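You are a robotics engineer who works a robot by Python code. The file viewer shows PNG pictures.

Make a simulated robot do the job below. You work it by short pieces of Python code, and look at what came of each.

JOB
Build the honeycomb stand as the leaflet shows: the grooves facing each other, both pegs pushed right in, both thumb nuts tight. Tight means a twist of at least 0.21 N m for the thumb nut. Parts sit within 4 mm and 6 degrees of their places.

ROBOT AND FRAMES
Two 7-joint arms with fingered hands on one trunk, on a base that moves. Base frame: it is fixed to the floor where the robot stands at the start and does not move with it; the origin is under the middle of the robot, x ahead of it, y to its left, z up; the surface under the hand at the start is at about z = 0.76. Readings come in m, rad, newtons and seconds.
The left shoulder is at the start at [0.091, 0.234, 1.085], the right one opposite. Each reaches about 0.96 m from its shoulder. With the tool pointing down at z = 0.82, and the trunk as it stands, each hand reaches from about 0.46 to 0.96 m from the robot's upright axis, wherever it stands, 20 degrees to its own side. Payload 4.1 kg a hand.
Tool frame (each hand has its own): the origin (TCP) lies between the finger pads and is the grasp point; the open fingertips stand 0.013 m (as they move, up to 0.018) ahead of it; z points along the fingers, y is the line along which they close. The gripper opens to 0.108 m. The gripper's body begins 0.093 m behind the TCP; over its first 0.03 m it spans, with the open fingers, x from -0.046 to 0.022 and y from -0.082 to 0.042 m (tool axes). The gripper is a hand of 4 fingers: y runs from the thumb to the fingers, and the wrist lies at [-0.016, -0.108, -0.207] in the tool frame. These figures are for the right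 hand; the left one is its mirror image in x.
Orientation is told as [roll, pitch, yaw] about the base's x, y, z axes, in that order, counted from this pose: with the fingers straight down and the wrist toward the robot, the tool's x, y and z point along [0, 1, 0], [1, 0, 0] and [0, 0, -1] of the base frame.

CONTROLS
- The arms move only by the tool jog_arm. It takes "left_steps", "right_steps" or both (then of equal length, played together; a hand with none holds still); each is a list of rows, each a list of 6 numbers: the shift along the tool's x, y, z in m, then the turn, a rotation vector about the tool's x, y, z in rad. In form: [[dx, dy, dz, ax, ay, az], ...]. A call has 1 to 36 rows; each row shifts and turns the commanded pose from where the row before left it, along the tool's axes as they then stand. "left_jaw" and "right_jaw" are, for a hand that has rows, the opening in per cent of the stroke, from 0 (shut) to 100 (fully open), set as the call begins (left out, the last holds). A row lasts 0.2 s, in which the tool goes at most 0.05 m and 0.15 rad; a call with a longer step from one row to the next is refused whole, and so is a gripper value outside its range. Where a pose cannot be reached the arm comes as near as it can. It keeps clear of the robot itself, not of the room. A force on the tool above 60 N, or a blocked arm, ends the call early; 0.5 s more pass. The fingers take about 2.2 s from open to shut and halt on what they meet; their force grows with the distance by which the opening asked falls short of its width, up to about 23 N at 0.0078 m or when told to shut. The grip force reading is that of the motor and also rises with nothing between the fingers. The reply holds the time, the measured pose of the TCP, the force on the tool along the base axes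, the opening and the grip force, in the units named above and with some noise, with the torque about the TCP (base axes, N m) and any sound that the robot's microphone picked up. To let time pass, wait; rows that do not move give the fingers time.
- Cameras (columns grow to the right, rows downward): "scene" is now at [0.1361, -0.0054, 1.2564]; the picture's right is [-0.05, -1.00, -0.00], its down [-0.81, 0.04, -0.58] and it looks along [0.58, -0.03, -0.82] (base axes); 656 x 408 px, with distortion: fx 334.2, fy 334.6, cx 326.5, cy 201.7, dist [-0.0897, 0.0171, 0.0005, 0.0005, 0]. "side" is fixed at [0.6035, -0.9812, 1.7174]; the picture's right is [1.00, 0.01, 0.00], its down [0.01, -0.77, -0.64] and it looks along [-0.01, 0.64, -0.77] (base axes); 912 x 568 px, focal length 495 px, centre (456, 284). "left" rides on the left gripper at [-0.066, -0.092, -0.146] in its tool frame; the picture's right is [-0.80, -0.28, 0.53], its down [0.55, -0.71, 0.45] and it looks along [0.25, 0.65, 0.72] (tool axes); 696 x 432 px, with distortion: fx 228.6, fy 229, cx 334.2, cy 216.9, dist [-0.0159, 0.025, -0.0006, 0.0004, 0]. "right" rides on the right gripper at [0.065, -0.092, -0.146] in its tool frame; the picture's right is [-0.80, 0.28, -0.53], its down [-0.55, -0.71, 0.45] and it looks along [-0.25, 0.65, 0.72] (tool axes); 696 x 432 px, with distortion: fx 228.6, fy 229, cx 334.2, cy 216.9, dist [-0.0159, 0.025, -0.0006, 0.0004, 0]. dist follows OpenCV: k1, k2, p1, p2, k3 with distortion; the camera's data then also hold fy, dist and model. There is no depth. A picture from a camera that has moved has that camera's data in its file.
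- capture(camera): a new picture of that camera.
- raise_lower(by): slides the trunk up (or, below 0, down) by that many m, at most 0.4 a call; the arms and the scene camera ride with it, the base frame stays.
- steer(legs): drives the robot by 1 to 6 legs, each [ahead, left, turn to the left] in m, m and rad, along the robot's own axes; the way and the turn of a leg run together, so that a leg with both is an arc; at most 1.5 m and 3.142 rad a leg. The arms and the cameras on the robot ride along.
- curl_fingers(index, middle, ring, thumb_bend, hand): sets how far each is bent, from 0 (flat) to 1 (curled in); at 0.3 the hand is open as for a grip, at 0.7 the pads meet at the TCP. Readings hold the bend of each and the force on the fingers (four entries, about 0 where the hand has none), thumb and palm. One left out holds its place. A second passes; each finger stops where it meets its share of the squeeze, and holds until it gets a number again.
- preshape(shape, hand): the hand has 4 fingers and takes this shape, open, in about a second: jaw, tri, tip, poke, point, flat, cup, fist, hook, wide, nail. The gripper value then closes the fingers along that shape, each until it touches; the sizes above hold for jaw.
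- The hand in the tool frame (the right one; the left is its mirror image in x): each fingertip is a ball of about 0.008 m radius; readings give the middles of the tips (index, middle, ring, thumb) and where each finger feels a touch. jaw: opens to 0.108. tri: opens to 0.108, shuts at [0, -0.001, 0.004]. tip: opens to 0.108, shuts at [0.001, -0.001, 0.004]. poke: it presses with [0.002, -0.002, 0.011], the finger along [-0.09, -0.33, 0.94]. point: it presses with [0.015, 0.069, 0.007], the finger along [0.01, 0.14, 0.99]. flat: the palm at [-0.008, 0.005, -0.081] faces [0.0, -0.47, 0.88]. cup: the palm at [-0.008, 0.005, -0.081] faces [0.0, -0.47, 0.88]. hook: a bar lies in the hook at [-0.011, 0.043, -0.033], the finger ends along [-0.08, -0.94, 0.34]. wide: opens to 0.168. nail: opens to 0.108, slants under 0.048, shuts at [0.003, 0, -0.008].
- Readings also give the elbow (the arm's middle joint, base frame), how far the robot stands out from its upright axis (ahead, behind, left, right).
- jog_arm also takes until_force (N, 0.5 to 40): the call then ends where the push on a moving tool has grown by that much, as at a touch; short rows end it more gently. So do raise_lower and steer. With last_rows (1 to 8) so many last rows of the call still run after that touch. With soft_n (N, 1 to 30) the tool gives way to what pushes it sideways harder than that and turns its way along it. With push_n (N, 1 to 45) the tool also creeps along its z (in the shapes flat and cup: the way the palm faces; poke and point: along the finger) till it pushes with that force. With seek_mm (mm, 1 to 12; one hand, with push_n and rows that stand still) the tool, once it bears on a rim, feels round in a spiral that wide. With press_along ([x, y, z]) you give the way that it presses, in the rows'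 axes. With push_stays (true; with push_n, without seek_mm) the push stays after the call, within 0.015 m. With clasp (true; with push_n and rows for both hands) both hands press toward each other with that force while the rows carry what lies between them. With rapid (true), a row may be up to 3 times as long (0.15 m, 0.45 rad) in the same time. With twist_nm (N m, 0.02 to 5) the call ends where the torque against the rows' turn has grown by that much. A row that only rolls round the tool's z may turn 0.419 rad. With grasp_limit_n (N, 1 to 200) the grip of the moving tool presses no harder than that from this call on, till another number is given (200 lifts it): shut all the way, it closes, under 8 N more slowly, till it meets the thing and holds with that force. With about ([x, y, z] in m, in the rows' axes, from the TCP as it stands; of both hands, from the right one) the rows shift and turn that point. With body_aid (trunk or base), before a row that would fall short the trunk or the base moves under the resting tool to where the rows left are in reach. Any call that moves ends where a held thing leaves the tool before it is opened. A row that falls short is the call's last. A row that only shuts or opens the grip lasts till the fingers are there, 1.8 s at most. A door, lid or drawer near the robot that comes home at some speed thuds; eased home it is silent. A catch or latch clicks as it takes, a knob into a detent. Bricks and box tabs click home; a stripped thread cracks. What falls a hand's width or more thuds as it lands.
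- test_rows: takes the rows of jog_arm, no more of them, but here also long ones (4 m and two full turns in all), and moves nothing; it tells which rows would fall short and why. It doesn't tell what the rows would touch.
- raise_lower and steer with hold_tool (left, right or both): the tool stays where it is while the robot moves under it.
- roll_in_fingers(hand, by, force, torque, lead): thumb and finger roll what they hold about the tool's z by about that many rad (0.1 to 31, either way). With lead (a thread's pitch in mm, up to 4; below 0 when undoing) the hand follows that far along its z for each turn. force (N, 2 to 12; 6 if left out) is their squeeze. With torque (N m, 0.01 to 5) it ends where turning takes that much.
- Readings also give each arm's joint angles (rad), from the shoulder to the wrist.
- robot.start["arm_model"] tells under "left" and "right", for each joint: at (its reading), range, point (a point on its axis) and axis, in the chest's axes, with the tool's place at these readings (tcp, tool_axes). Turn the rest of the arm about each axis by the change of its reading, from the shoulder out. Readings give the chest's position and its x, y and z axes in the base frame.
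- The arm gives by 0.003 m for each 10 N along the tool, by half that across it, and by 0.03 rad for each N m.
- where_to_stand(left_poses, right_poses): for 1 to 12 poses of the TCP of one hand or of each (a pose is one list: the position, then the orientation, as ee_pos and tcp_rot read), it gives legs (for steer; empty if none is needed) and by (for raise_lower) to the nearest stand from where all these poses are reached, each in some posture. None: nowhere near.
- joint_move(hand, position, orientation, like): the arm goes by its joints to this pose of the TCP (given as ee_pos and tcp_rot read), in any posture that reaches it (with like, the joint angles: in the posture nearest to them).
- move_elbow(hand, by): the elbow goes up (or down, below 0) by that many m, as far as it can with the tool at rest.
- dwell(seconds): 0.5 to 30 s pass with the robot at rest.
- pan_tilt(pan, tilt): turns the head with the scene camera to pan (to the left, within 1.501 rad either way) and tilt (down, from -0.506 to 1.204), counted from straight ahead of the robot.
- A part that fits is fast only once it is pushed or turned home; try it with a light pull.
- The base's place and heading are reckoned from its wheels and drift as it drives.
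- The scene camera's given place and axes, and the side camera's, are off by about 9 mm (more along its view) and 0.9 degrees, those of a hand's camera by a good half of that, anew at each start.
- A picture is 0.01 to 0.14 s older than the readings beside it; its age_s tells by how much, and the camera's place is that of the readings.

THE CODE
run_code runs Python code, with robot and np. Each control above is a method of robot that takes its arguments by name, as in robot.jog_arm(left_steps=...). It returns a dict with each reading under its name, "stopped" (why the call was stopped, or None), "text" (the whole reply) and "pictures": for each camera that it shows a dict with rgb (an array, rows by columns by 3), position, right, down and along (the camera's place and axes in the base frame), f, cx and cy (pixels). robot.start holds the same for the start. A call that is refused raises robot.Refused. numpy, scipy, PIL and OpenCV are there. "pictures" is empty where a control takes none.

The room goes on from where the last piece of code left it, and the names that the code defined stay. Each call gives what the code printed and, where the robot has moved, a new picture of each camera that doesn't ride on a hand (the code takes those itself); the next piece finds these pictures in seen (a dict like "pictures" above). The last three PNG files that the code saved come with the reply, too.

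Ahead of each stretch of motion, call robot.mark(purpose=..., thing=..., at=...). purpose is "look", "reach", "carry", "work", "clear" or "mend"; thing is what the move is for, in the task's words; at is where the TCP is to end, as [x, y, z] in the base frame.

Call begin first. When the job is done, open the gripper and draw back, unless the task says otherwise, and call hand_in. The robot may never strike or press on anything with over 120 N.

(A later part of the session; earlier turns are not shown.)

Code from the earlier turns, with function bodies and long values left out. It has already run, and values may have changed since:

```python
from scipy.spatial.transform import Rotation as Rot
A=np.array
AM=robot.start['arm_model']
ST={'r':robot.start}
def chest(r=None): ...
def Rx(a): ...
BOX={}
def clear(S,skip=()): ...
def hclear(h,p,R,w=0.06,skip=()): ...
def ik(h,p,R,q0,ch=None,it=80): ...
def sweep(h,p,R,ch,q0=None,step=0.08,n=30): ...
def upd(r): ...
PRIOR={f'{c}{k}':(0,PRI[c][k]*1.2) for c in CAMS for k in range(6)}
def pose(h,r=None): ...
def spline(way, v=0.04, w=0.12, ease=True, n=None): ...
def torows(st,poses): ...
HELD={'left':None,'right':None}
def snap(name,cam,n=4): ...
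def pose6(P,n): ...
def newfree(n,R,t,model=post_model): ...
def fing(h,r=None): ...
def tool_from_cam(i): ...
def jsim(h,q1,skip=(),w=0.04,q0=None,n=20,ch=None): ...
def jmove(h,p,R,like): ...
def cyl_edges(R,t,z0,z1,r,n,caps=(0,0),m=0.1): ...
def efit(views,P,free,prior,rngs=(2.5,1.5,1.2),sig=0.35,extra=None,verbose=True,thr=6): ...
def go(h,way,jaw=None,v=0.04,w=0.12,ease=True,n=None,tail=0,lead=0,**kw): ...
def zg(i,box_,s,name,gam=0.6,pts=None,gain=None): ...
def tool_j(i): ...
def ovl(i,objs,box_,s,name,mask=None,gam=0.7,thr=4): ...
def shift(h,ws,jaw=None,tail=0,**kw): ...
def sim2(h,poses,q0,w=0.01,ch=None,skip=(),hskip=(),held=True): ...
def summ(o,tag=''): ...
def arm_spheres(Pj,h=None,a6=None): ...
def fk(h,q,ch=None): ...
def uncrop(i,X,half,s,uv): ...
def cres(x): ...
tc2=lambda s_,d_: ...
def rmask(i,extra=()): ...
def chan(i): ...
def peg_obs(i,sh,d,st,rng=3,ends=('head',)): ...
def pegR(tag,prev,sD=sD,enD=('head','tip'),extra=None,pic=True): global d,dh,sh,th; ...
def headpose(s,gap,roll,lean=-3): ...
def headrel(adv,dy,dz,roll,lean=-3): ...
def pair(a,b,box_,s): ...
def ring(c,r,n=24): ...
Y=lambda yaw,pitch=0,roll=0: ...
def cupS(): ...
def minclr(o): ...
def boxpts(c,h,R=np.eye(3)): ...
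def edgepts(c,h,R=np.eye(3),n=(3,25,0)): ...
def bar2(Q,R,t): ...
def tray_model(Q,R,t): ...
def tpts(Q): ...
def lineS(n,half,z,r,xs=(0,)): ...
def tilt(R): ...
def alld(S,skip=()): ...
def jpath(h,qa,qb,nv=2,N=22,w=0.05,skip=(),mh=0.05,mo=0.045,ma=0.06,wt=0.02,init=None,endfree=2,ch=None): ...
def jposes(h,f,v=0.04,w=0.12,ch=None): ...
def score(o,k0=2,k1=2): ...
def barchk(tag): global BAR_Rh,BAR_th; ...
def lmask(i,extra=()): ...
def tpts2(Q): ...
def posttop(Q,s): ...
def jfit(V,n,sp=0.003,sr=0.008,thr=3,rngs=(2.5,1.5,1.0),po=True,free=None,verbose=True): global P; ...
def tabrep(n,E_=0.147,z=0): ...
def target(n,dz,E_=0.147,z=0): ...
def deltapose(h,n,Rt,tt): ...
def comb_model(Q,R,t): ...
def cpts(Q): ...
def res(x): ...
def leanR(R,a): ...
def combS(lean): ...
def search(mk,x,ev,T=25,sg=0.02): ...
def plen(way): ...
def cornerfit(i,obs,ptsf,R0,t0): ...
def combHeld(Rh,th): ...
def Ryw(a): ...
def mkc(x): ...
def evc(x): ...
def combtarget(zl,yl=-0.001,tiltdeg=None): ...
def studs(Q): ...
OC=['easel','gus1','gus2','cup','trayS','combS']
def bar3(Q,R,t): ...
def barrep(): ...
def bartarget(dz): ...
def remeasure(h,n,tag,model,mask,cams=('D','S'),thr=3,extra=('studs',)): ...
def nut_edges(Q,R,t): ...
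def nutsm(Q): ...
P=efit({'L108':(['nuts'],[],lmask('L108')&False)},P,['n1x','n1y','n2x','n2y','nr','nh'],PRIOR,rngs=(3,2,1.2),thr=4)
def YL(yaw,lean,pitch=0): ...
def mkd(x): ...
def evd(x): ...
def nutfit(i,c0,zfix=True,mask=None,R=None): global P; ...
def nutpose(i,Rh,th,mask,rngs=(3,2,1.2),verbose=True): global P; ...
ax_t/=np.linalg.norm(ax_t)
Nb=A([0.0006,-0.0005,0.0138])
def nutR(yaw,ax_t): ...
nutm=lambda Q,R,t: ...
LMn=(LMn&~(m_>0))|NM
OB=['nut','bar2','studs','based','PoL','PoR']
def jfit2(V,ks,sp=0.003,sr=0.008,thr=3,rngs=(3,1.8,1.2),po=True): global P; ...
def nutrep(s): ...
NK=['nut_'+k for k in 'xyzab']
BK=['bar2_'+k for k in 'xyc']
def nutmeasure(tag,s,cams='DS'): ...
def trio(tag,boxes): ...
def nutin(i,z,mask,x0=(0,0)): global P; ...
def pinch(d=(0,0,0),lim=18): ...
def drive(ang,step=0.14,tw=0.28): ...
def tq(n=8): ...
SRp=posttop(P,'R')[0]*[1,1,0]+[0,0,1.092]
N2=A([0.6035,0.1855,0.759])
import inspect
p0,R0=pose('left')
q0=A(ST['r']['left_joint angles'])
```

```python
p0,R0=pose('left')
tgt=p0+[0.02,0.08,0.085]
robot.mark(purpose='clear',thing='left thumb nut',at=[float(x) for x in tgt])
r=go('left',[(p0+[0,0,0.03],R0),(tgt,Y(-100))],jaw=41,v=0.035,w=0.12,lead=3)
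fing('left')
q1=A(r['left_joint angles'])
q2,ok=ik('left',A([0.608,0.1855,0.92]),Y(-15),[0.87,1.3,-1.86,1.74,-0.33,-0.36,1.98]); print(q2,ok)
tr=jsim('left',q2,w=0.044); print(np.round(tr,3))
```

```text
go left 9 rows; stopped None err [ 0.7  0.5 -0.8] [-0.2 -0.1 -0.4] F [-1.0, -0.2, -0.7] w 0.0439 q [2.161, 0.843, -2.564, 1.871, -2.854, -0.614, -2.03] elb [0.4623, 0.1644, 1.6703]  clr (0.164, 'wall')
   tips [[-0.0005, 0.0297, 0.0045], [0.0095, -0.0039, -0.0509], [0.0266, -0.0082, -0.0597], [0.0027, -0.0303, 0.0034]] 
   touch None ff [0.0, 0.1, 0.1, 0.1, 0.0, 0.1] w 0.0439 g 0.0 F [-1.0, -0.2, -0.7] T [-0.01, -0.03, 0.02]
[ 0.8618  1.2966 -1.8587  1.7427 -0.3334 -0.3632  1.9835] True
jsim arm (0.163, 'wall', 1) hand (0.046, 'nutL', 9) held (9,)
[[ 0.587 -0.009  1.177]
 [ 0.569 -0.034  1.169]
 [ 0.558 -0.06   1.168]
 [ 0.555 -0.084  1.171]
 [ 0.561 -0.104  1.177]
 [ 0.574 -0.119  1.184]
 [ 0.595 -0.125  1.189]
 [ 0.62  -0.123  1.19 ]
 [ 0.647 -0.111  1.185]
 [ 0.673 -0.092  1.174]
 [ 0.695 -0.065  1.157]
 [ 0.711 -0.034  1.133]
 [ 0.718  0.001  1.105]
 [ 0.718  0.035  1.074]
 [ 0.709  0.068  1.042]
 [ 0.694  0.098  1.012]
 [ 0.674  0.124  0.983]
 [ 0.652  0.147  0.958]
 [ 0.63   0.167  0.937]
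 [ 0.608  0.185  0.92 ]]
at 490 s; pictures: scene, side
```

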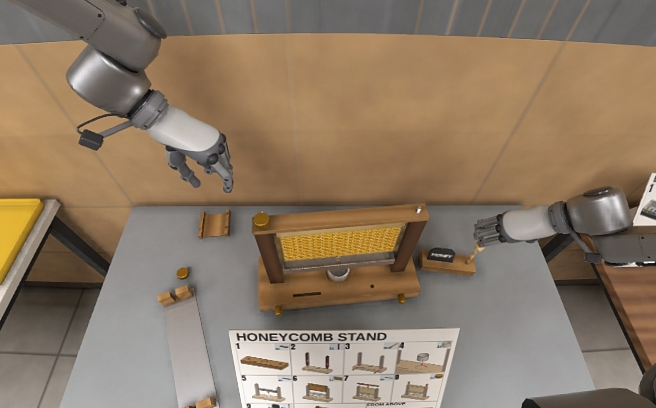

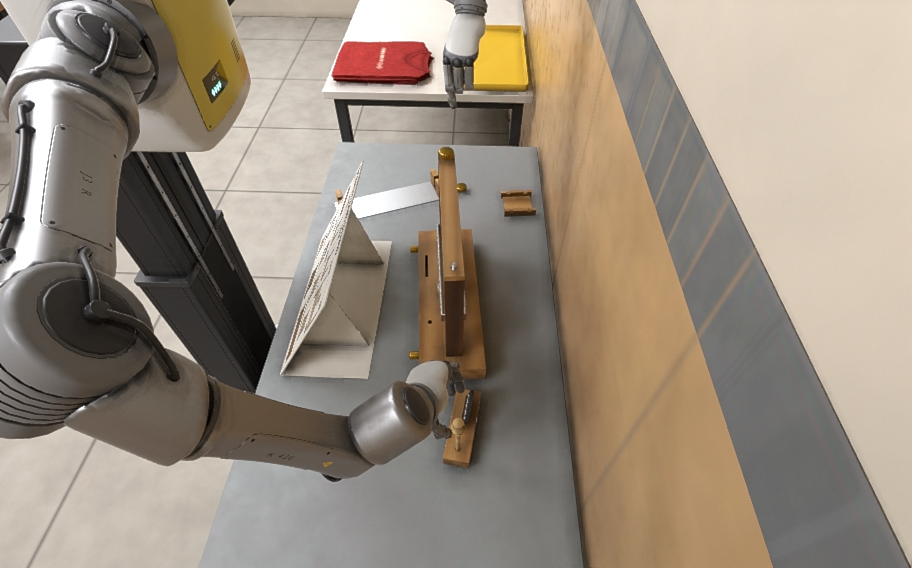

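```python
robot.mark(purpose='reach',thing='second thumb nut',at=[0.6035,0.1855,0.772])
r=jmove('left',A([0.608,0.1855,0.92]),Y(-15),q2)
q=A(r['left_joint angles'])
if r['stopped'] is None and np.abs(q-q2).max()<0.6:
    Rn=Y(-15); ph=A([0.6035,0.1855,0.789])-Rn@A([0.001,-0.001,0])
    o=sim2('left',spline([pose('left'),(ph,Rn)],0.04,0.12),q,w=0.044,hskip=('table',)); summ(o)
    if minclr(o)>0.012:
        r=go('left',[(ph,Rn)],v=0.04,tail=1)
        snap('L124','left',8)
        zg('L124',(260,200,420,330),7,'a1.png',gam=0.7)
```

```text
jmove left t 494.5 stopped None err [ 0.5  1.3 -0.3] [ 0.1  0.  -0.1] q [0.845, 1.306, -1.834, 1.758, -0.316, -0.368, 1.951] elb [0.3352, 0.387, 1.3721] 
 6 arm (0.13, 'rack1', 5) hand (0.02, 'combst', 5) held (9, None, 0) bad [] marg 0.75 dq 0.10 q [ 0.52  1.03 -1.54  1.32 -0.57 -0.23  2.03] elb [0.31 0.35 1.24]
  go left 7 rows; stopped None err [-1.4 -2.2  0.5] [-0.   0.1  0.2] F [-0.1, 0.6, 0.3] w 0.0439 q [0.531, 1.058, -1.557, 1.381, -0.52, -0.258, 1.997] elb [0.3138, 0.3513, 1.2452]  clr (0.132, 'rack1')
at 496 s; pictures: scene, side, a1.png
```

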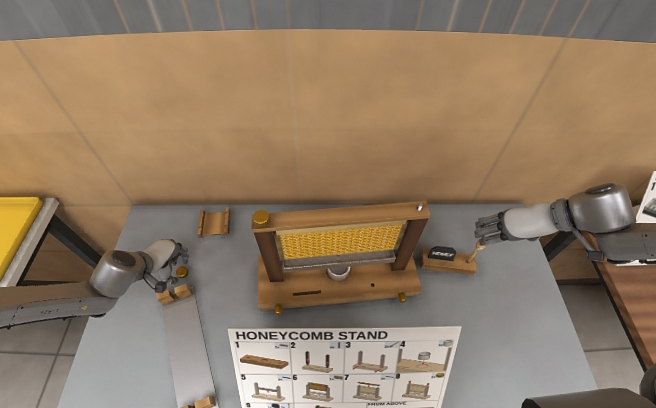

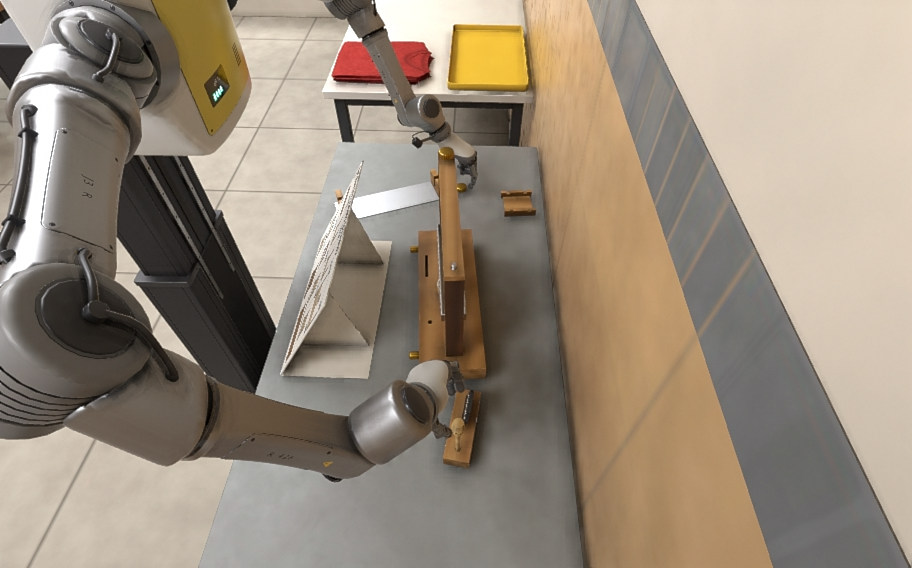

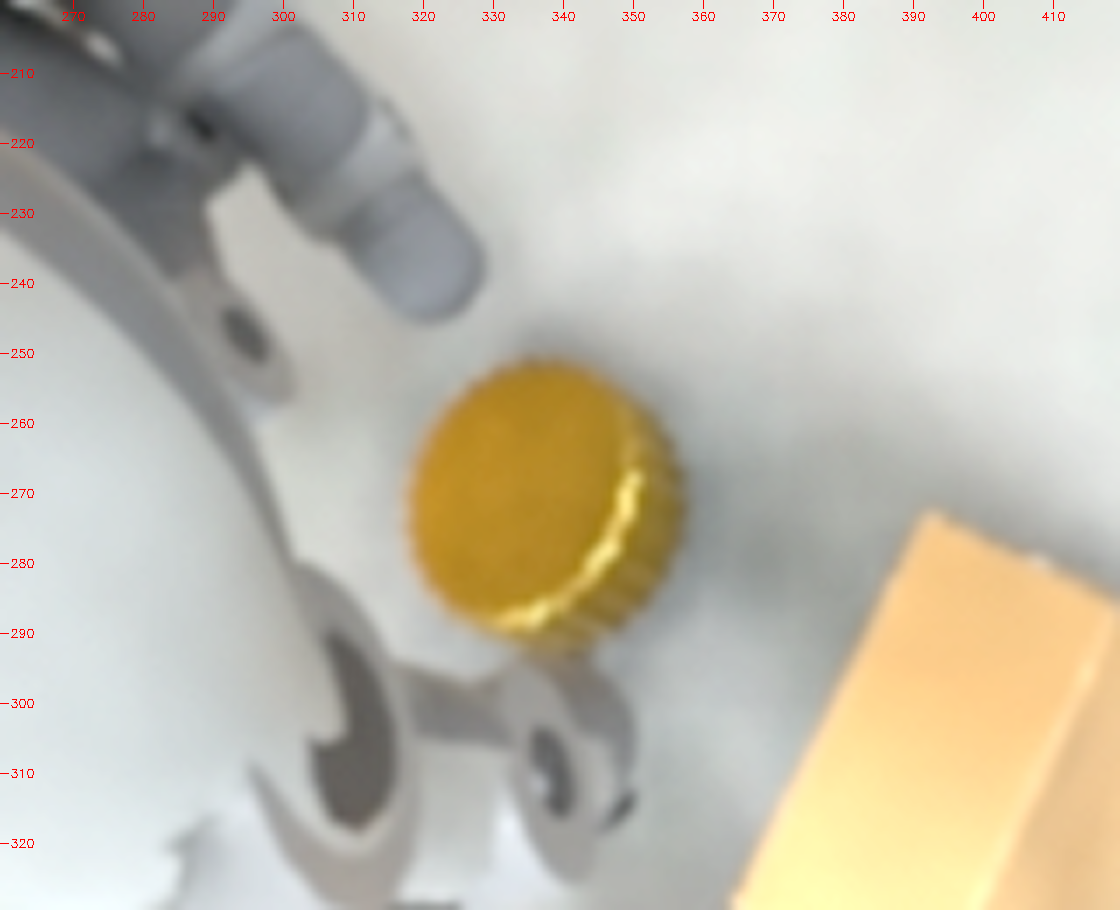

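```python
print(P['nh'],P['nr'],P.get('sh'))
t1=nutfit('L124',A([0.6035,0.1855,0.759])); print(t1)
t2=nutfit('L124',A([0.6035,0.1855,0.7635])); print(t2)
t3=nutfit('L124',t2,zfix=False); print(t3)
print(pose('left')[0], tool_from_cam('L124')[0], tool_j('L124')[0])
t2=nutfit('L124',A([0.6035,0.1855,0.7635]))
ovl('L124',['nut'],(290,220,390,320),9,'a1.png')
```

```text
0.012126750412257373 0.016149178821196538 0.023003648897215328
{'L124': (27, 0.11)}
nut_x=0.6055(0.1) nut_y=0.1848(0.1)
  nut in tool [ 2.8  3.  31. ]
[0.6055 0.1848 0.759 ]
{'L124': (27, 0.21)}
nut_x=0.6029(0.1) nut_y=0.1838(0.1)
  nut in tool [ 1.1  0.6 26.6]
[0.6029 0.1838 0.7635]
{'L124': (27, 0.13)}
nut_x=0.6052(0.4) nut_y=0.1846(0.2) nut_z=0.7596(0.7)
  nut in tool [ 2.5  2.6 30.4]
[0.6052 0.1846 0.7596]
[0.6028 0.1821 0.7895] [0.602  0.1828 0.7901] [0.602  0.1828 0.7901]
{'L124': (27, 0.21)}
nut_x=0.6029(0.1) nut_y=0.1838(0.1)
  nut in tool [ 1.1  0.6 26.6]
at 496 s; pictures: a1.png
```

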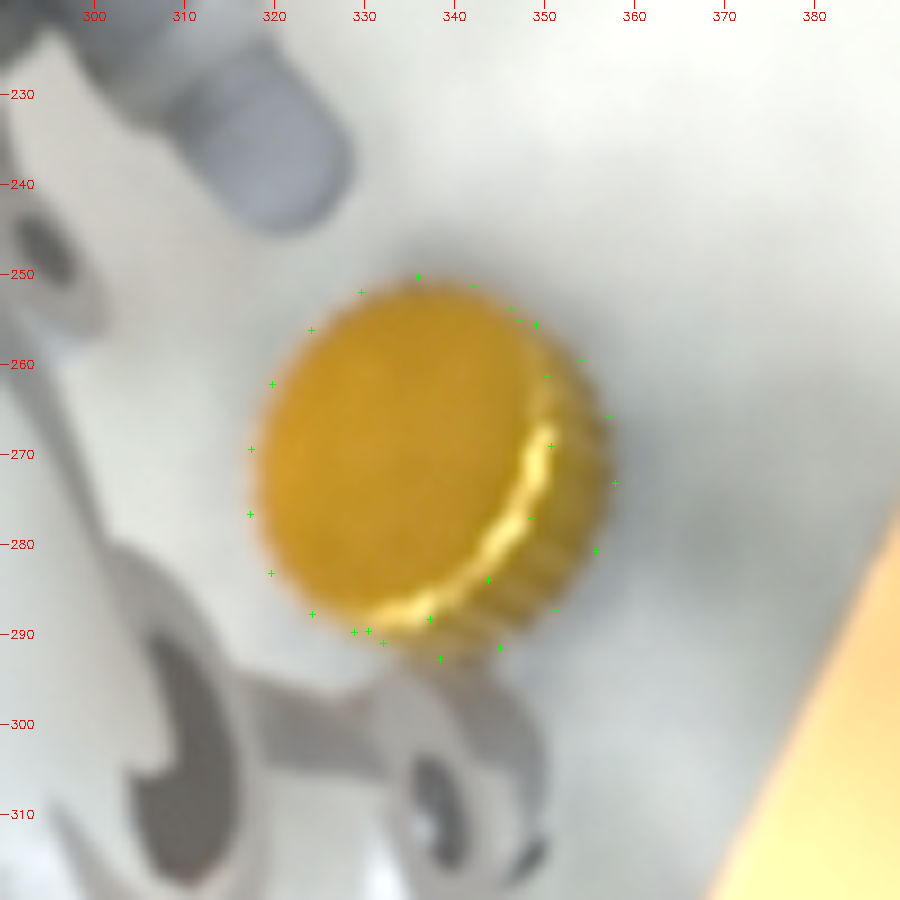

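```python
p,R=pose('left'); d=R@A([0.001,0.002,0])
r=shift('left',[d+[0,0,-0.007],[0,0,-0.006],[0,0,-0.003],[0,0,-0.002],[0,0,-0.001],[0,0,-0.001]],until_force=2)
print(pose('left')[0]); fing('left')
snap('L125','left',8)
t2=nutfit('L125',A([0.6029,0.1838,0.7635]))
ovl('L125',['nut'],(280,205,380,305),9,'a1.png')
```

```text
shift left moved [  2.6   2.1 -17. ] stopped stopped in row 5 (left hand): the force on the tool changed by as much as was asked; the commanded pose now lies on the row's line, as far along as the tool got F [0.4, 0.2, -0.2] T [0.01, 0.02, 0.0] w 0.0436 
[0.6054 0.1842 0.7725]
   tips [[0.0001, 0.0283, 0.0046], [0.0095, -0.0039, -0.0509], [0.0266, -0.0082, -0.0597], [0.0027, -0.0303, 0.0034]] 
   touch None ff [0.2, 0.0, 0.1, 0.0, 0.0, 0.0] w 0.0436 g 0.0 F [0.4, 0.2, -0.2] T [0.01, 0.02, 0.0]
{'L125': (27, 0.3)}
nut_x=0.6037(0.1) nut_y=0.1836(0.1)
  nut in tool [-0.1 -0.6 10.4]
at 498 s; pictures: scene, side, a1.png
```

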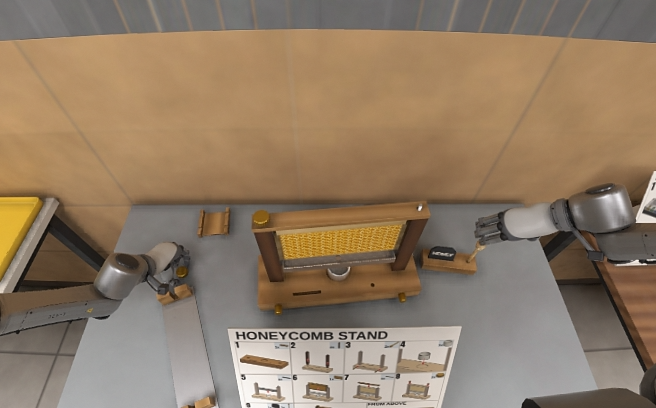

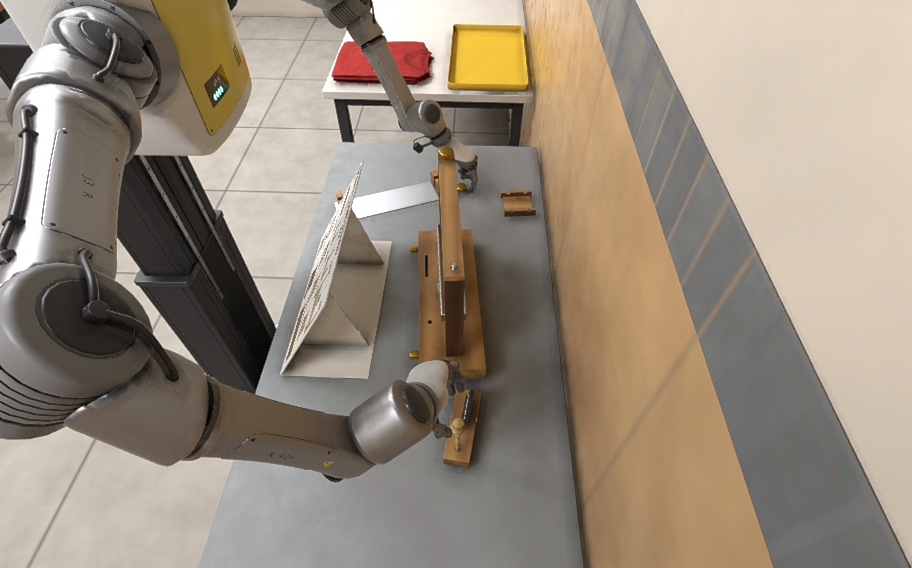

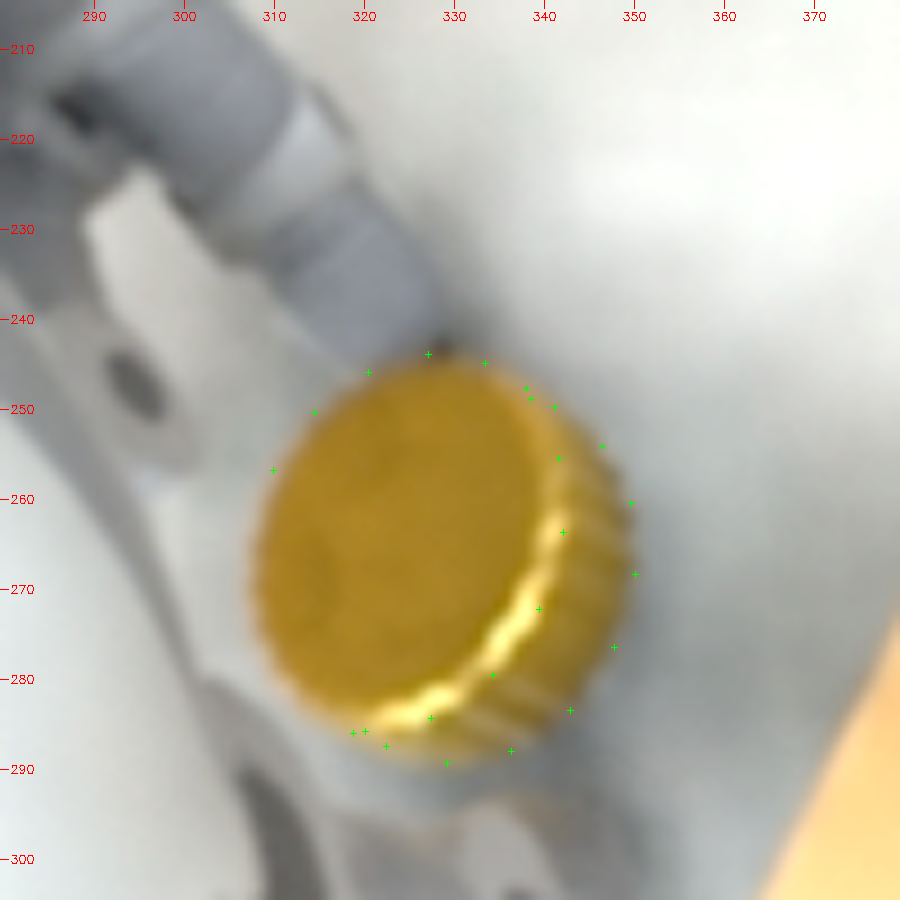

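```python
r=upd(robot.jog_arm(left_steps=[[0,0,-0.0007,0,0,0]]+[[0]*6]*5,left_jaw=0,grasp_limit_n=8)); print(r['stopped'],r['time']); fing('left')
snap('L126','left',8)
Rh_,th_=nutpose('L126',Rx(np.pi),A([0.0,-0.001,0.0105]),lmask('L126')&False)
ovl('L126',['nut'],(280,205,380,305),9,'a1.png')
print(pose('left')[0]); print('Nb',Nb, 'ax_t',ax_t)
```

```text
None 500.5
   tips [[0.0001, 0.0195, 0.0039], [0.0091, -0.0034, -0.063], [0.0267, -0.0038, -0.0708], [0.0005, -0.0231, 0.0032]] 
   touch [[0.0002, 0.0138, 0.0037], None, None, [0.0011, -0.0168, 0.003]] ff [7.1, 0.0, 0.1, 0.1, 7.2, 0.0] w 0.0268 g 8.4 F [0.13, 0.16, 0.08] T [0.01, 0.02, 0.0]
{'L126': (46, 0.19)}
nut_x=0.6086(0.5) nut_y=0.1871(0.2) nut_z=0.7568(0.6) nut_a=0.0931(19.4) nut_b=0.0086(17.4)
  nut base in tool [ 2.8  1.8 17.4] axis in tool [-0.088  0.032 -0.996]
[0.6048 0.1828 0.7734]
Nb [ 0.0006 -0.0005  0.0138] ax_t [ 0.003  0.044 -0.999]
at 501 s; pictures: scene, side, a1.png
```

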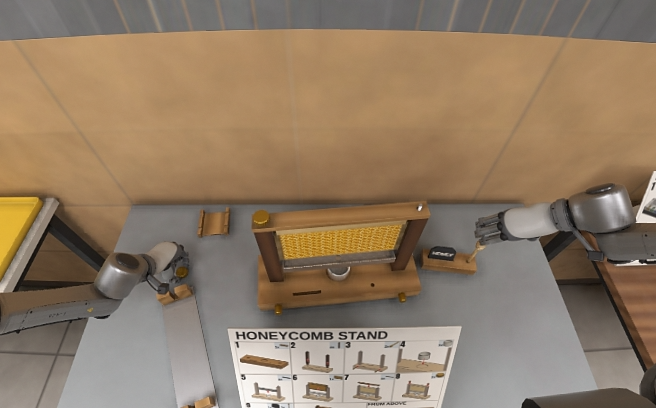

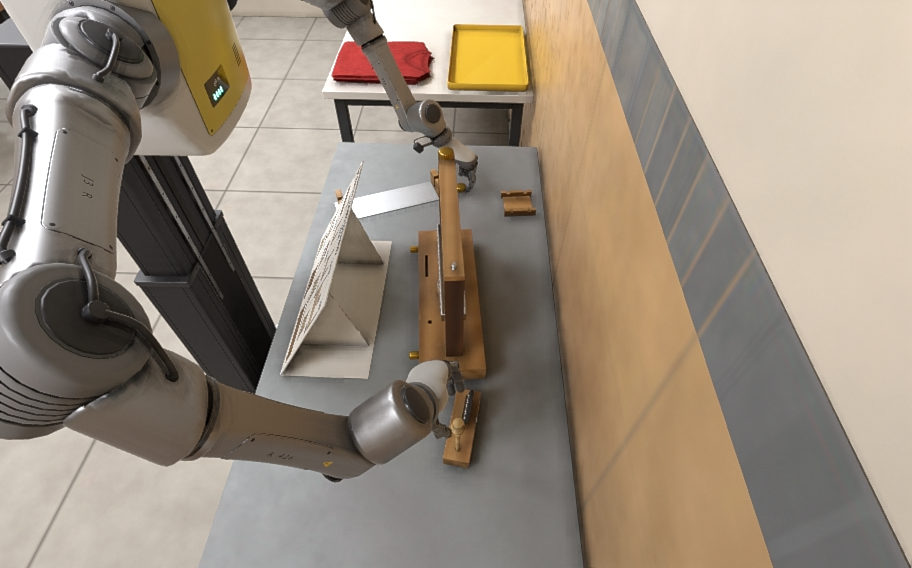

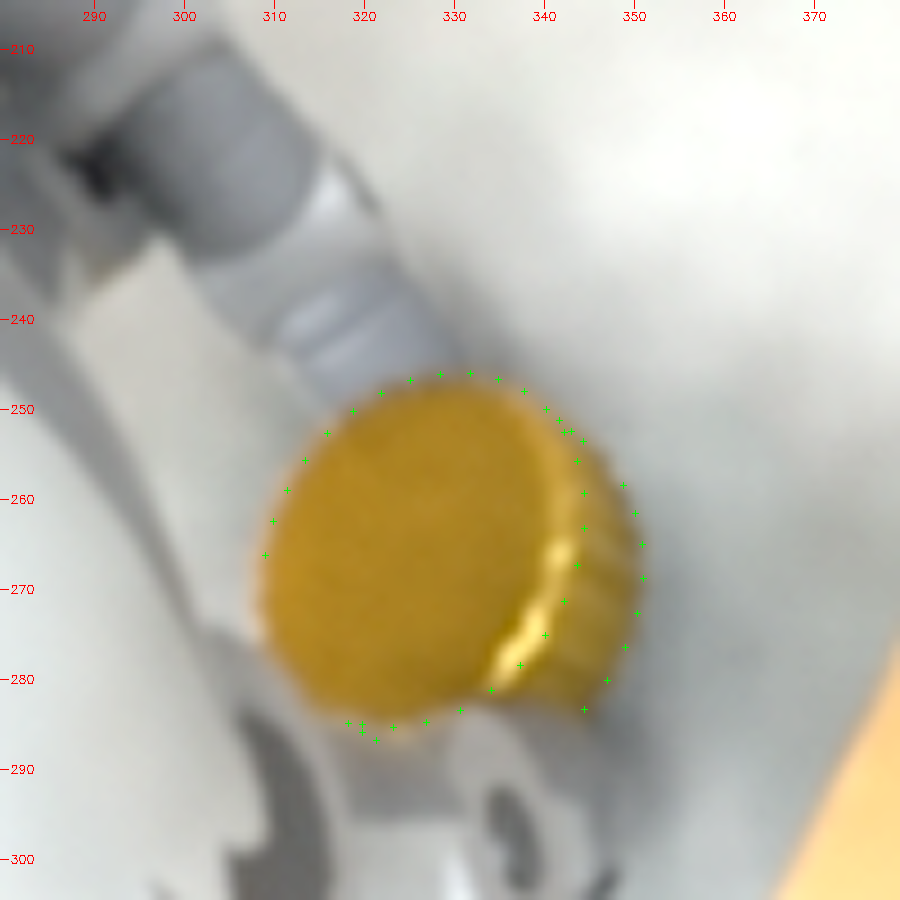

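```python
HELD['left']=A([[0.0006,-0.0015,0.004,0.018]])
top,Rp=posttop(P,'R'); print('stud tip',top+Rp@[0,0,P['sh']],Rp[:,2]); top,Rp=posttop(P,'L'); print('stud tip L',top+Rp@[0,0,P['sh']],Rp[:,2], SRp)
p0,R0=pose('left'); q0=A(ST['r']['left_joint angles'])
SR_=A([0.5913,-0.4094,1.084])
for yend in (50,70,85):
    way=[(p0+[0.002,0,0.03],R0),(A([0.63,0.16,0.93]),Y(-8)),(A([0.66,0.06,1.10]),Y(0)),(A([0.665,-0.09,1.15]),Y(10)),(A([0.63,-0.30,1.15]),Y(yend*0.7)),(SR_+[0,0,0.045],Y(yend)),(SR_+[0,0,0.022],Y(yend))]
    o=sim2('left',spline([(p0,R0)]+way,0.045,0.12),q0,w=0.027,hskip=('table','nutR','studR')); summ(o[2:-2],str(yend))
    qe=o[-1][0]
    ps=[(SR_+[0,0,0.008],Y(y)) for y in np.arange(yend,-101,-10)]
    o2=sim2('left',ps,qe,w=0.044,hskip=('nutR','studR','barS','postR'))
    for y,x in list(zip(np.arange(yend,-101,-10),o2))[::2]: print('   ',y,np.round(x[0],2),x[1],x[2],x[3],np.round(x[5],2))
```

```text
stud tip [ 0.5913 -0.4094  1.084 ] [0.0001 0.0012 1.    ]
stud tip L [ 0.5705 -0.0892  1.084 ] [0.0021 0.0029 1.    ] [ 0.5913 -0.4094  1.092 ]
50 21 arm (0.187, 'rack1', 0) hand (0.052, 'barS', 20) held (0.042, 'barS', 20) bad [] marg 0.24 dq 0.15 q [ 1.78 -0.08 -1.65  1.47  1.42 -1.74  2.71] elb [ 0.51 -0.15  1.46]
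    50 [ 1.7  -0.16 -1.69  1.37  1.39 -1.73  2.74] True (0.184, 'nutR') (0.025, 'combS') [ 0.5  -0.16  1.42]
    30 [ 1.68 -0.07 -1.72  1.55  1.19 -1.63  2.54] True (0.186, 'nutR') (0.027, 'combS') [ 0.51 -0.13  1.42]
    10 [ 1.7   0.02 -1.78  1.69  1.02 -1.46  2.35] True (0.186, 'nutR') (0.03, 'combS') [ 0.53 -0.1   1.44]
    -10 [ 1.71  0.1  -1.84  1.78  0.85 -1.25  2.14] True (0.184, 'nutR') (0.031, 'combS') [ 0.54 -0.07  1.45]
    -30 [ 1.7   0.19 -1.89  1.82  0.72 -1.    1.9 ] True (0.174, 'barS') (0.028, 'combS') [ 0.54 -0.04  1.46]
    -50 [ 1.71  0.25 -1.94  1.8   0.65 -0.71  1.64] True (0.159, 'barS') (0.026, 'combS') [ 0.55 -0.02  1.47]
    -70 [ 1.77  0.26 -2.02  1.74  0.69 -0.37  1.35] True (0.151, 'barS') (0.026, 'combS') [ 0.55 -0.02  1.49]
    -90 [ 1.89  0.19 -2.2   1.63  0.77  0.05  1.12] True (0.153, 'barS') (0.026, 'combS') [ 0.53 -0.05  1.52]
70 19 arm (0.199, 'rack1', 0) hand (0.053, 'barS', 18) held (0.043, 'barS', 18) bad [] marg 0.13 dq 0.20 q [ 1.9  -0.16 -1.74  1.29  1.73 -1.69  2.88] elb [ 0.48 -0.18  1.48]
    70 [ 2.02 -0.34 -2.    1.11  2.04 -1.48  2.83] True (0.185, 'nutR') (0.025, 'combS') [ 0.43 -0.24  1.48]
    50 [ 2.13 -0.29 -2.06  1.35  1.92 -1.25  2.7 ] True (0.185, 'nutR') (0.025, 'combS') [ 0.43 -0.23  1.52]
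    30 [ 2.17 -0.22 -2.09  1.55  1.66 -1.07  2.63] True (0.186, 'nutR') (0.027, 'combS') [ 0.44 -0.22  1.55]
    10 [ 2.17 -0.14 -2.14  1.71  1.35 -0.92  2.57] True (0.187, 'nutR') (0.03, 'combS') [ 0.45 -0.19  1.56]
    -10 [ 2.12 -0.04 -2.19  1.79  0.99 -0.8   2.48] True (0.185, 'nutR') (0.031, 'combS') [ 0.48 -0.16  1.56]
    -30 [ 2.01  0.07 -2.19  1.81  0.69 -0.69  2.28] True (0.173, 'barS') (0.028, 'combS') [ 0.51 -0.11  1.55]
    -50 [ 1.93  0.16 -2.18  1.77  0.49 -0.49  2.04] True (0.158, 'barS') (0.026, 'combS') [ 0.53 -0.07  1.53]
    -70 [ 1.88  0.21 -2.19  1.68  0.35 -0.2   1.81] True (0.149, 'barS') (0.026, 'combS') [ 0.54 -0.05  1.52]
    -90 [ 1.85  0.21 -2.2   1.53  0.25  0.13  1.61] True (0.149, 'barS') (0.026, 'combS') [ 0.54 -0.05  1.51]
85 21 arm (0.2, 'rack1', 0) hand (0.052, 'barS', 20) held (0.042, 'barS', 20) bad [] marg 0.07 dq 0.26 q [ 2.08 -0.3  -1.96  1.06  2.17 -1.57  2.89] elb [ 0.43 -0.23  1.51]
    85 [ 1.97 -0.4  -2.02  0.89  2.18 -1.6   2.91] True (0.186, 'nutR') (0.025, 'combS') [ 0.43 -0.25  1.46]
    65 [ 2.13 -0.38 -2.11  1.15  2.16 -1.34  2.74] True (0.185, 'nutR') (0.025, 'combS') [ 0.41 -0.25  1.5 ]
    45 [ 2.2  -0.31 -2.11  1.4   1.93 -1.15  2.66] True (0.185, 'nutR') (0.025, 'combS') [ 0.42 -0.24  1.54]
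    25 [ 2.21 -0.22 -2.13  1.6   1.62 -0.99  2.61] True (0.186, 'nutR') (0.027, 'combS') [ 0.43 -0.22  1.56]
    5 [ 2.18 -0.13 -2.17  1.74  1.27 -0.86  2.56] True (0.187, 'nutR') (0.031, 'combS') [ 0.45 -0.19  1.57]
    -15 [ 2.09 -0.01 -2.19  1.8   0.91 -0.78  2.44] True (0.185, 'nutR') (0.03, 'combS') [ 0.48 -0.15  1.56]
    -35 [ 1.99  0.1  -2.19  1.81  0.63 -0.65  2.22] True (0.168, 'barS') (0.027, 'combS') [ 0.51 -0.1   1.55]
    -55 [ 1.92  0.18 -2.18  1.75  0.45 -0.42  1.98] True (0.154, 'barS') (0.026, 'combS') [ 0.53 -0.06  1.53]
    -75 [ 1.87  0.21 -2.19  1.65  0.32 -0.12  1.76] True (0.149, 'barS') (0.026, 'combS') [ 0.54 -0.05  1.52]
    -95 [ 1.85  0.2  -2.2   1.49  0.22  0.22  1.57] True (0.151, 'barS') (0.026, 'combS') [ 0.54 -0.05  1.51]
at 501 s; pictures: none, as the robot has not moved
```

```python
p0,R0=pose('left')
Nb2=A([0.0006,-0.0014,0.0140])
Re=Y(52); ph=SR_+[0,0,0.007]-Re@Nb2
robot.mark(purpose='carry',thing='second thumb nut',at=[float(x) for x in ph-[0,0,0.011]])
way=[(p0+[0.002,0,0.03],R0),(A([0.63,0.16,0.93]),Y(-8)),(A([0.66,0.06,1.10]),Y(0)),(A([0.665,-0.09,1.15]),Y(10)),(A([0.63,-0.30,1.15]),Y(36)),(ph+[0.001,0.008,0.026],Y(50)),(ph,Re)]
o=sim2('left',spline([(p0,R0)]+way,0.04,0.10),A(ST['r']['left_joint angles']),w=0.027,hskip=('table','nutR','studR')); summ(o[2:-2])
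r=go('left',way,v=0.04,w=0.10,tail=2); fing('left')
snap('L127','left',8); snap('D127','side',8); snap('S127','scene',8); snap('R127','right',8)
trio('127',[('L',(290,225,370,305),6),('D',(435,240,475,290),11),('R',(450,60,510,120),9)])
```

```text
20 arm (0.19, 'rack1', 0) hand (0.053, 'barS', 19) held (0.043, 'barS', 19) bad [] marg 0.24 dq 0.15 q [ 1.77 -0.05 -1.65  1.52  1.41 -1.74  2.73] elb [ 0.51 -0.13  1.46]
  go left 26 rows; stopped None err [-0.2  1.9  3.2] [-0.3 -0.1 -0.2] F [0.6, -0.3, -0.6] w 0.027 q [1.696, -0.124, -1.63, 1.417, 1.381, -1.787, 2.78] elb [0.5044, -0.1517, 1.4256]  clr (0.201, 'nutR')
   tips [[0.0001, 0.0195, 0.0039], [0.0091, -0.0034, -0.063], [0.0267, -0.0038, -0.0708], [0.0012, -0.0217, 0.0027]] 
   touch [[-0.0002, 0.0146, 0.0036], None, None, [0.0008, -0.0166, 0.0027]] ff [7.1, 0.0, 0.0, 0.0, 7.2, 0.1] w 0.027 g 8.1 F [-0.17, -0.03, -1.07] T [0.0, 0.03, 0.0]
at 507 s; pictures: scene, side, a.png, b.png
```

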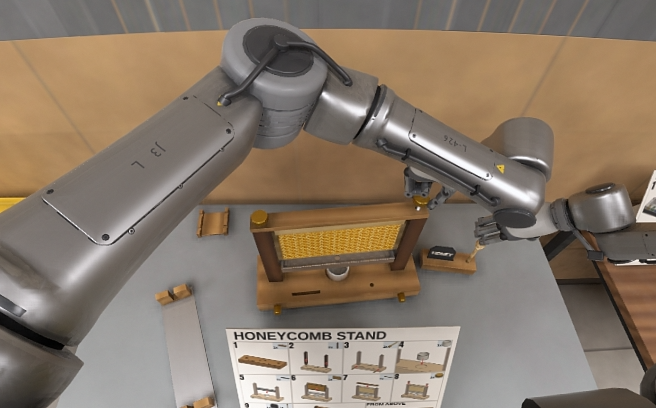

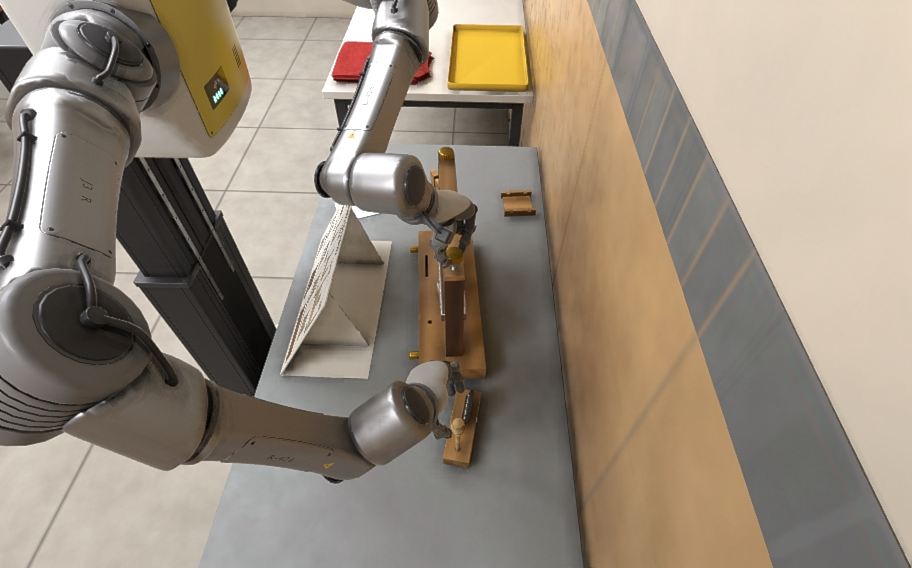

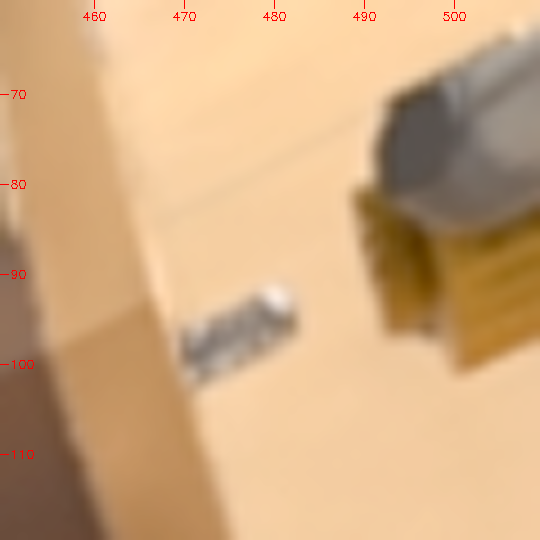

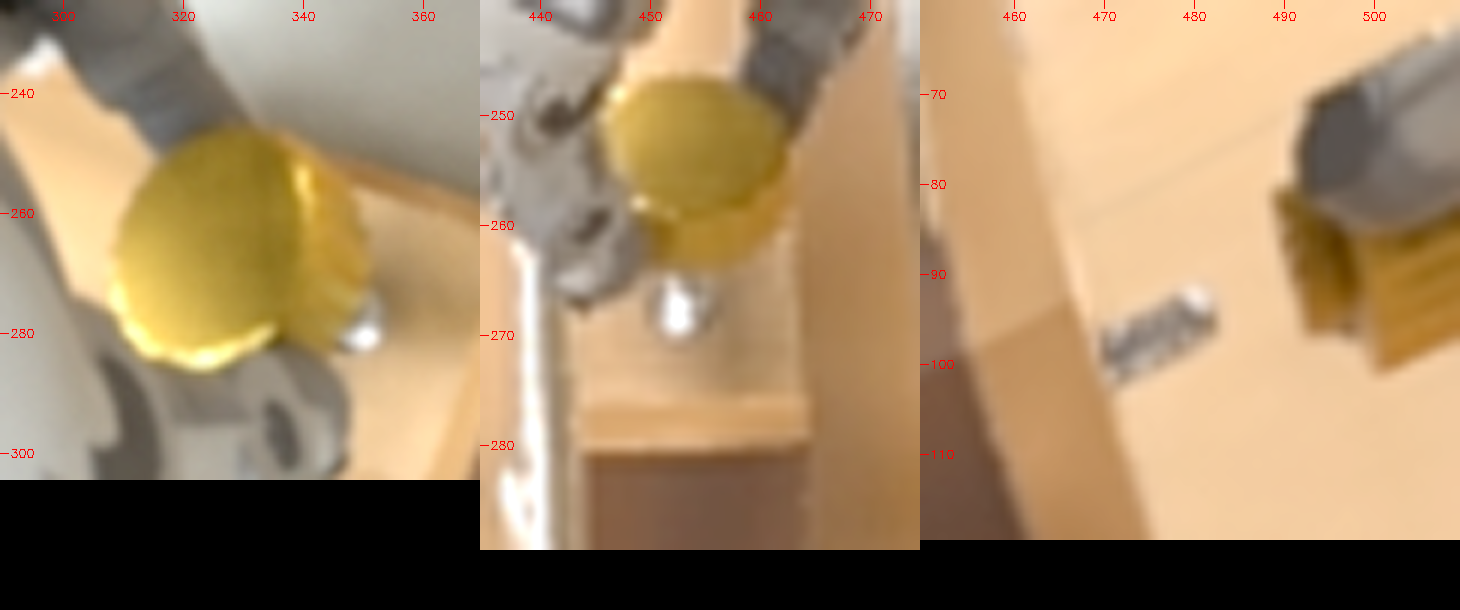

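```python
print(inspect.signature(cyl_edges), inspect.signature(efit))
for i,i0 in (('L127','L118'),('D127','D118'),('S127','S118'),('R127',None)):
    for k in range(6): P[f'j{i}_{k}']=0.
pj,Rj=tool_j('L127'); print(pj,pose('left')[0])
newfree('nut',np.eye(3),pj+Rj@A([0.0006,-0.0014,0.0095]),nutm); PRIOR['nut_a']=(0,0.05); PRIOR['nut_b']=(0,0.05)
PRIOR['nr']=(0.016,0.0003); PRIOR['nh']=(0.012,0.0003)
V={'L127':(OB,OC,LMn),'D127':(OB,OC),'S127':(OB,OC),'R127':(OB,OC,rmask('R127'))}
jfit2(V,NK+BK,rngs=(4,2.5,1.5,1.2)); nutrep('R')
ovl('L127',OB,(270,210,400,320),6,'a1.png',mask=LMn); ovl('R127',OB,(440,50,530,130),8,'a2.png',mask=rmask('R127')); ovl('D127',OB,(425,230,485,300),10,'a3.png')
```

```text
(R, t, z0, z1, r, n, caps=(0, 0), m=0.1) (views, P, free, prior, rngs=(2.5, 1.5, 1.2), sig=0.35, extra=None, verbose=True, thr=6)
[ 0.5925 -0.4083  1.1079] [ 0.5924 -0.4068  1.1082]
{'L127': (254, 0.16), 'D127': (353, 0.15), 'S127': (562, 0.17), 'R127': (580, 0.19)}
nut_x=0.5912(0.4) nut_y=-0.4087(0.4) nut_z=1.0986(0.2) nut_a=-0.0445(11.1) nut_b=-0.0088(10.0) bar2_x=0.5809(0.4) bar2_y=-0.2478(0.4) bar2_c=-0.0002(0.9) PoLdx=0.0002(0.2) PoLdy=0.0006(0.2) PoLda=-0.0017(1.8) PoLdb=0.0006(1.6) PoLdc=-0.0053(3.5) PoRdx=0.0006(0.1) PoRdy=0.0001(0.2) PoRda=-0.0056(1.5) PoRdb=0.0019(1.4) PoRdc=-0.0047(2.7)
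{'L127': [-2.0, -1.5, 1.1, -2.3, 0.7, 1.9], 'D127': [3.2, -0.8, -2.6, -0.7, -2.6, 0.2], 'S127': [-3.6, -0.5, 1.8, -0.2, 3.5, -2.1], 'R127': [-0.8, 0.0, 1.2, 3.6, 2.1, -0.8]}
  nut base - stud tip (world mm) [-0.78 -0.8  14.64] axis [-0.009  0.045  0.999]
at 507 s; pictures: a1.png, a2.png, a3.png
```

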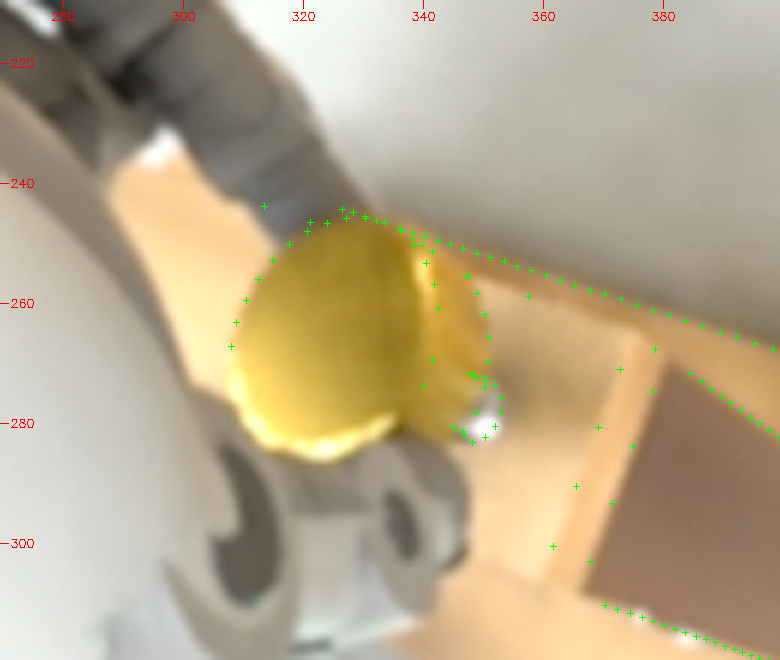

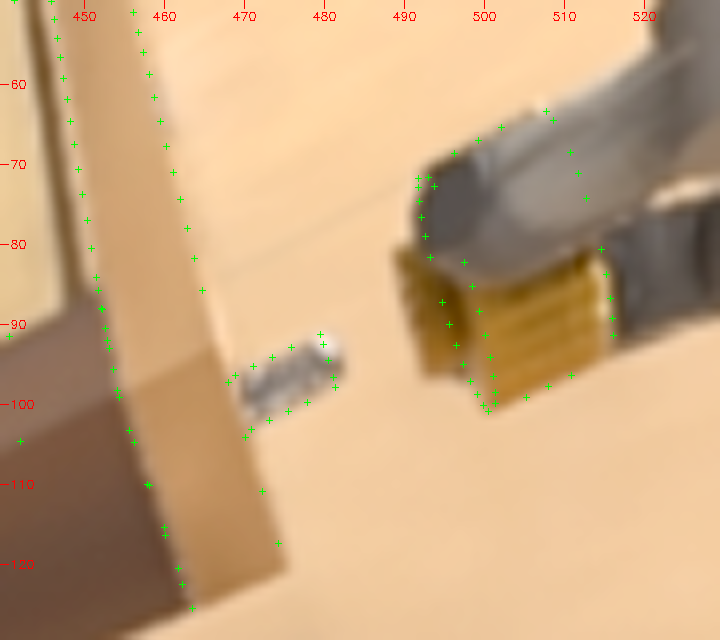

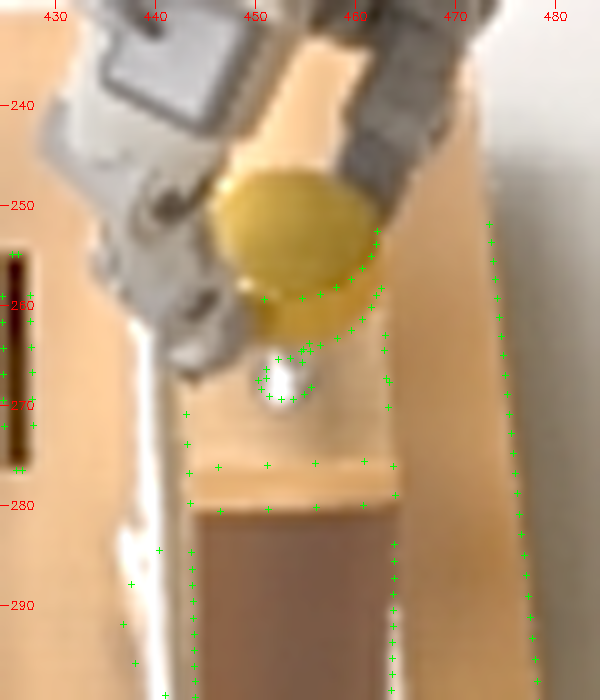

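```python
p,R=pose('left'); Rw,tw=pose6(P,'nut'); a=Rw[:,2]; v=np.cross(a,[0,0,1])*0.6
dR=Rot.from_rotvec(v).as_matrix(); c=p+R@Nb2
# collar bottom offset from the stud axis
off=A([-0.0008,-0.0008,0])-a*0.0045*A([1,1,0])
R1=dR@R; p1=c-off-R1@Nb2
way=[(p1+[0,0,-0.004],R1),(p1+[0,0,-0.008],R1),(p1+[0,0,-0.010],R1),(p1+[0,0,-0.012],R1),(p1+[0,0,-0.0135],R1),(p1+[0,0,-0.015],R1),(p1+[0,0,-0.0165],R1),(p1+[0,0,-0.018],R1)]
r=upd(robot.jog_arm(left_steps=torows((p,R),way),until_force=2)); print(r['stopped'],r['time'],r.get('sound'),pose('left')[0],p1); fing('left')
snap('L128','left',8); snap('D128','side',8); snap('S128','scene',8); snap('R128','right',8)
trio('128',[('L',(290,225,370,305),6),('D',(435,240,475,290),11),('R',(450,60,510,120),9)])
```

```text
stopped in row 4 (left hand): the force on the tool changed by as much as was asked; the commanded pose now lies on the row's line, as far along as the tool got 508.2 None [ 0.5934 -0.4052  1.0994] [ 0.5932 -0.4062  1.1082]
   tips [[0.0001, 0.0195, 0.0039], [0.0091, -0.0034, -0.063], [0.0267, -0.0038, -0.0708], [0.0009, -0.0223, 0.0028]] 
   touch [[-0.0001, 0.0138, 0.0038], None, None, [0.0008, -0.0157, 0.0025]] ff [6.7, 0.0, 0.0, 0.0, 7.1, 0.0] w 0.0264 g 8.0 F [-0.3, -0.6, 1.4] T [-0.02, -0.04, 0.02]
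at 508 s; pictures: scene, side, a.png, b.png
```

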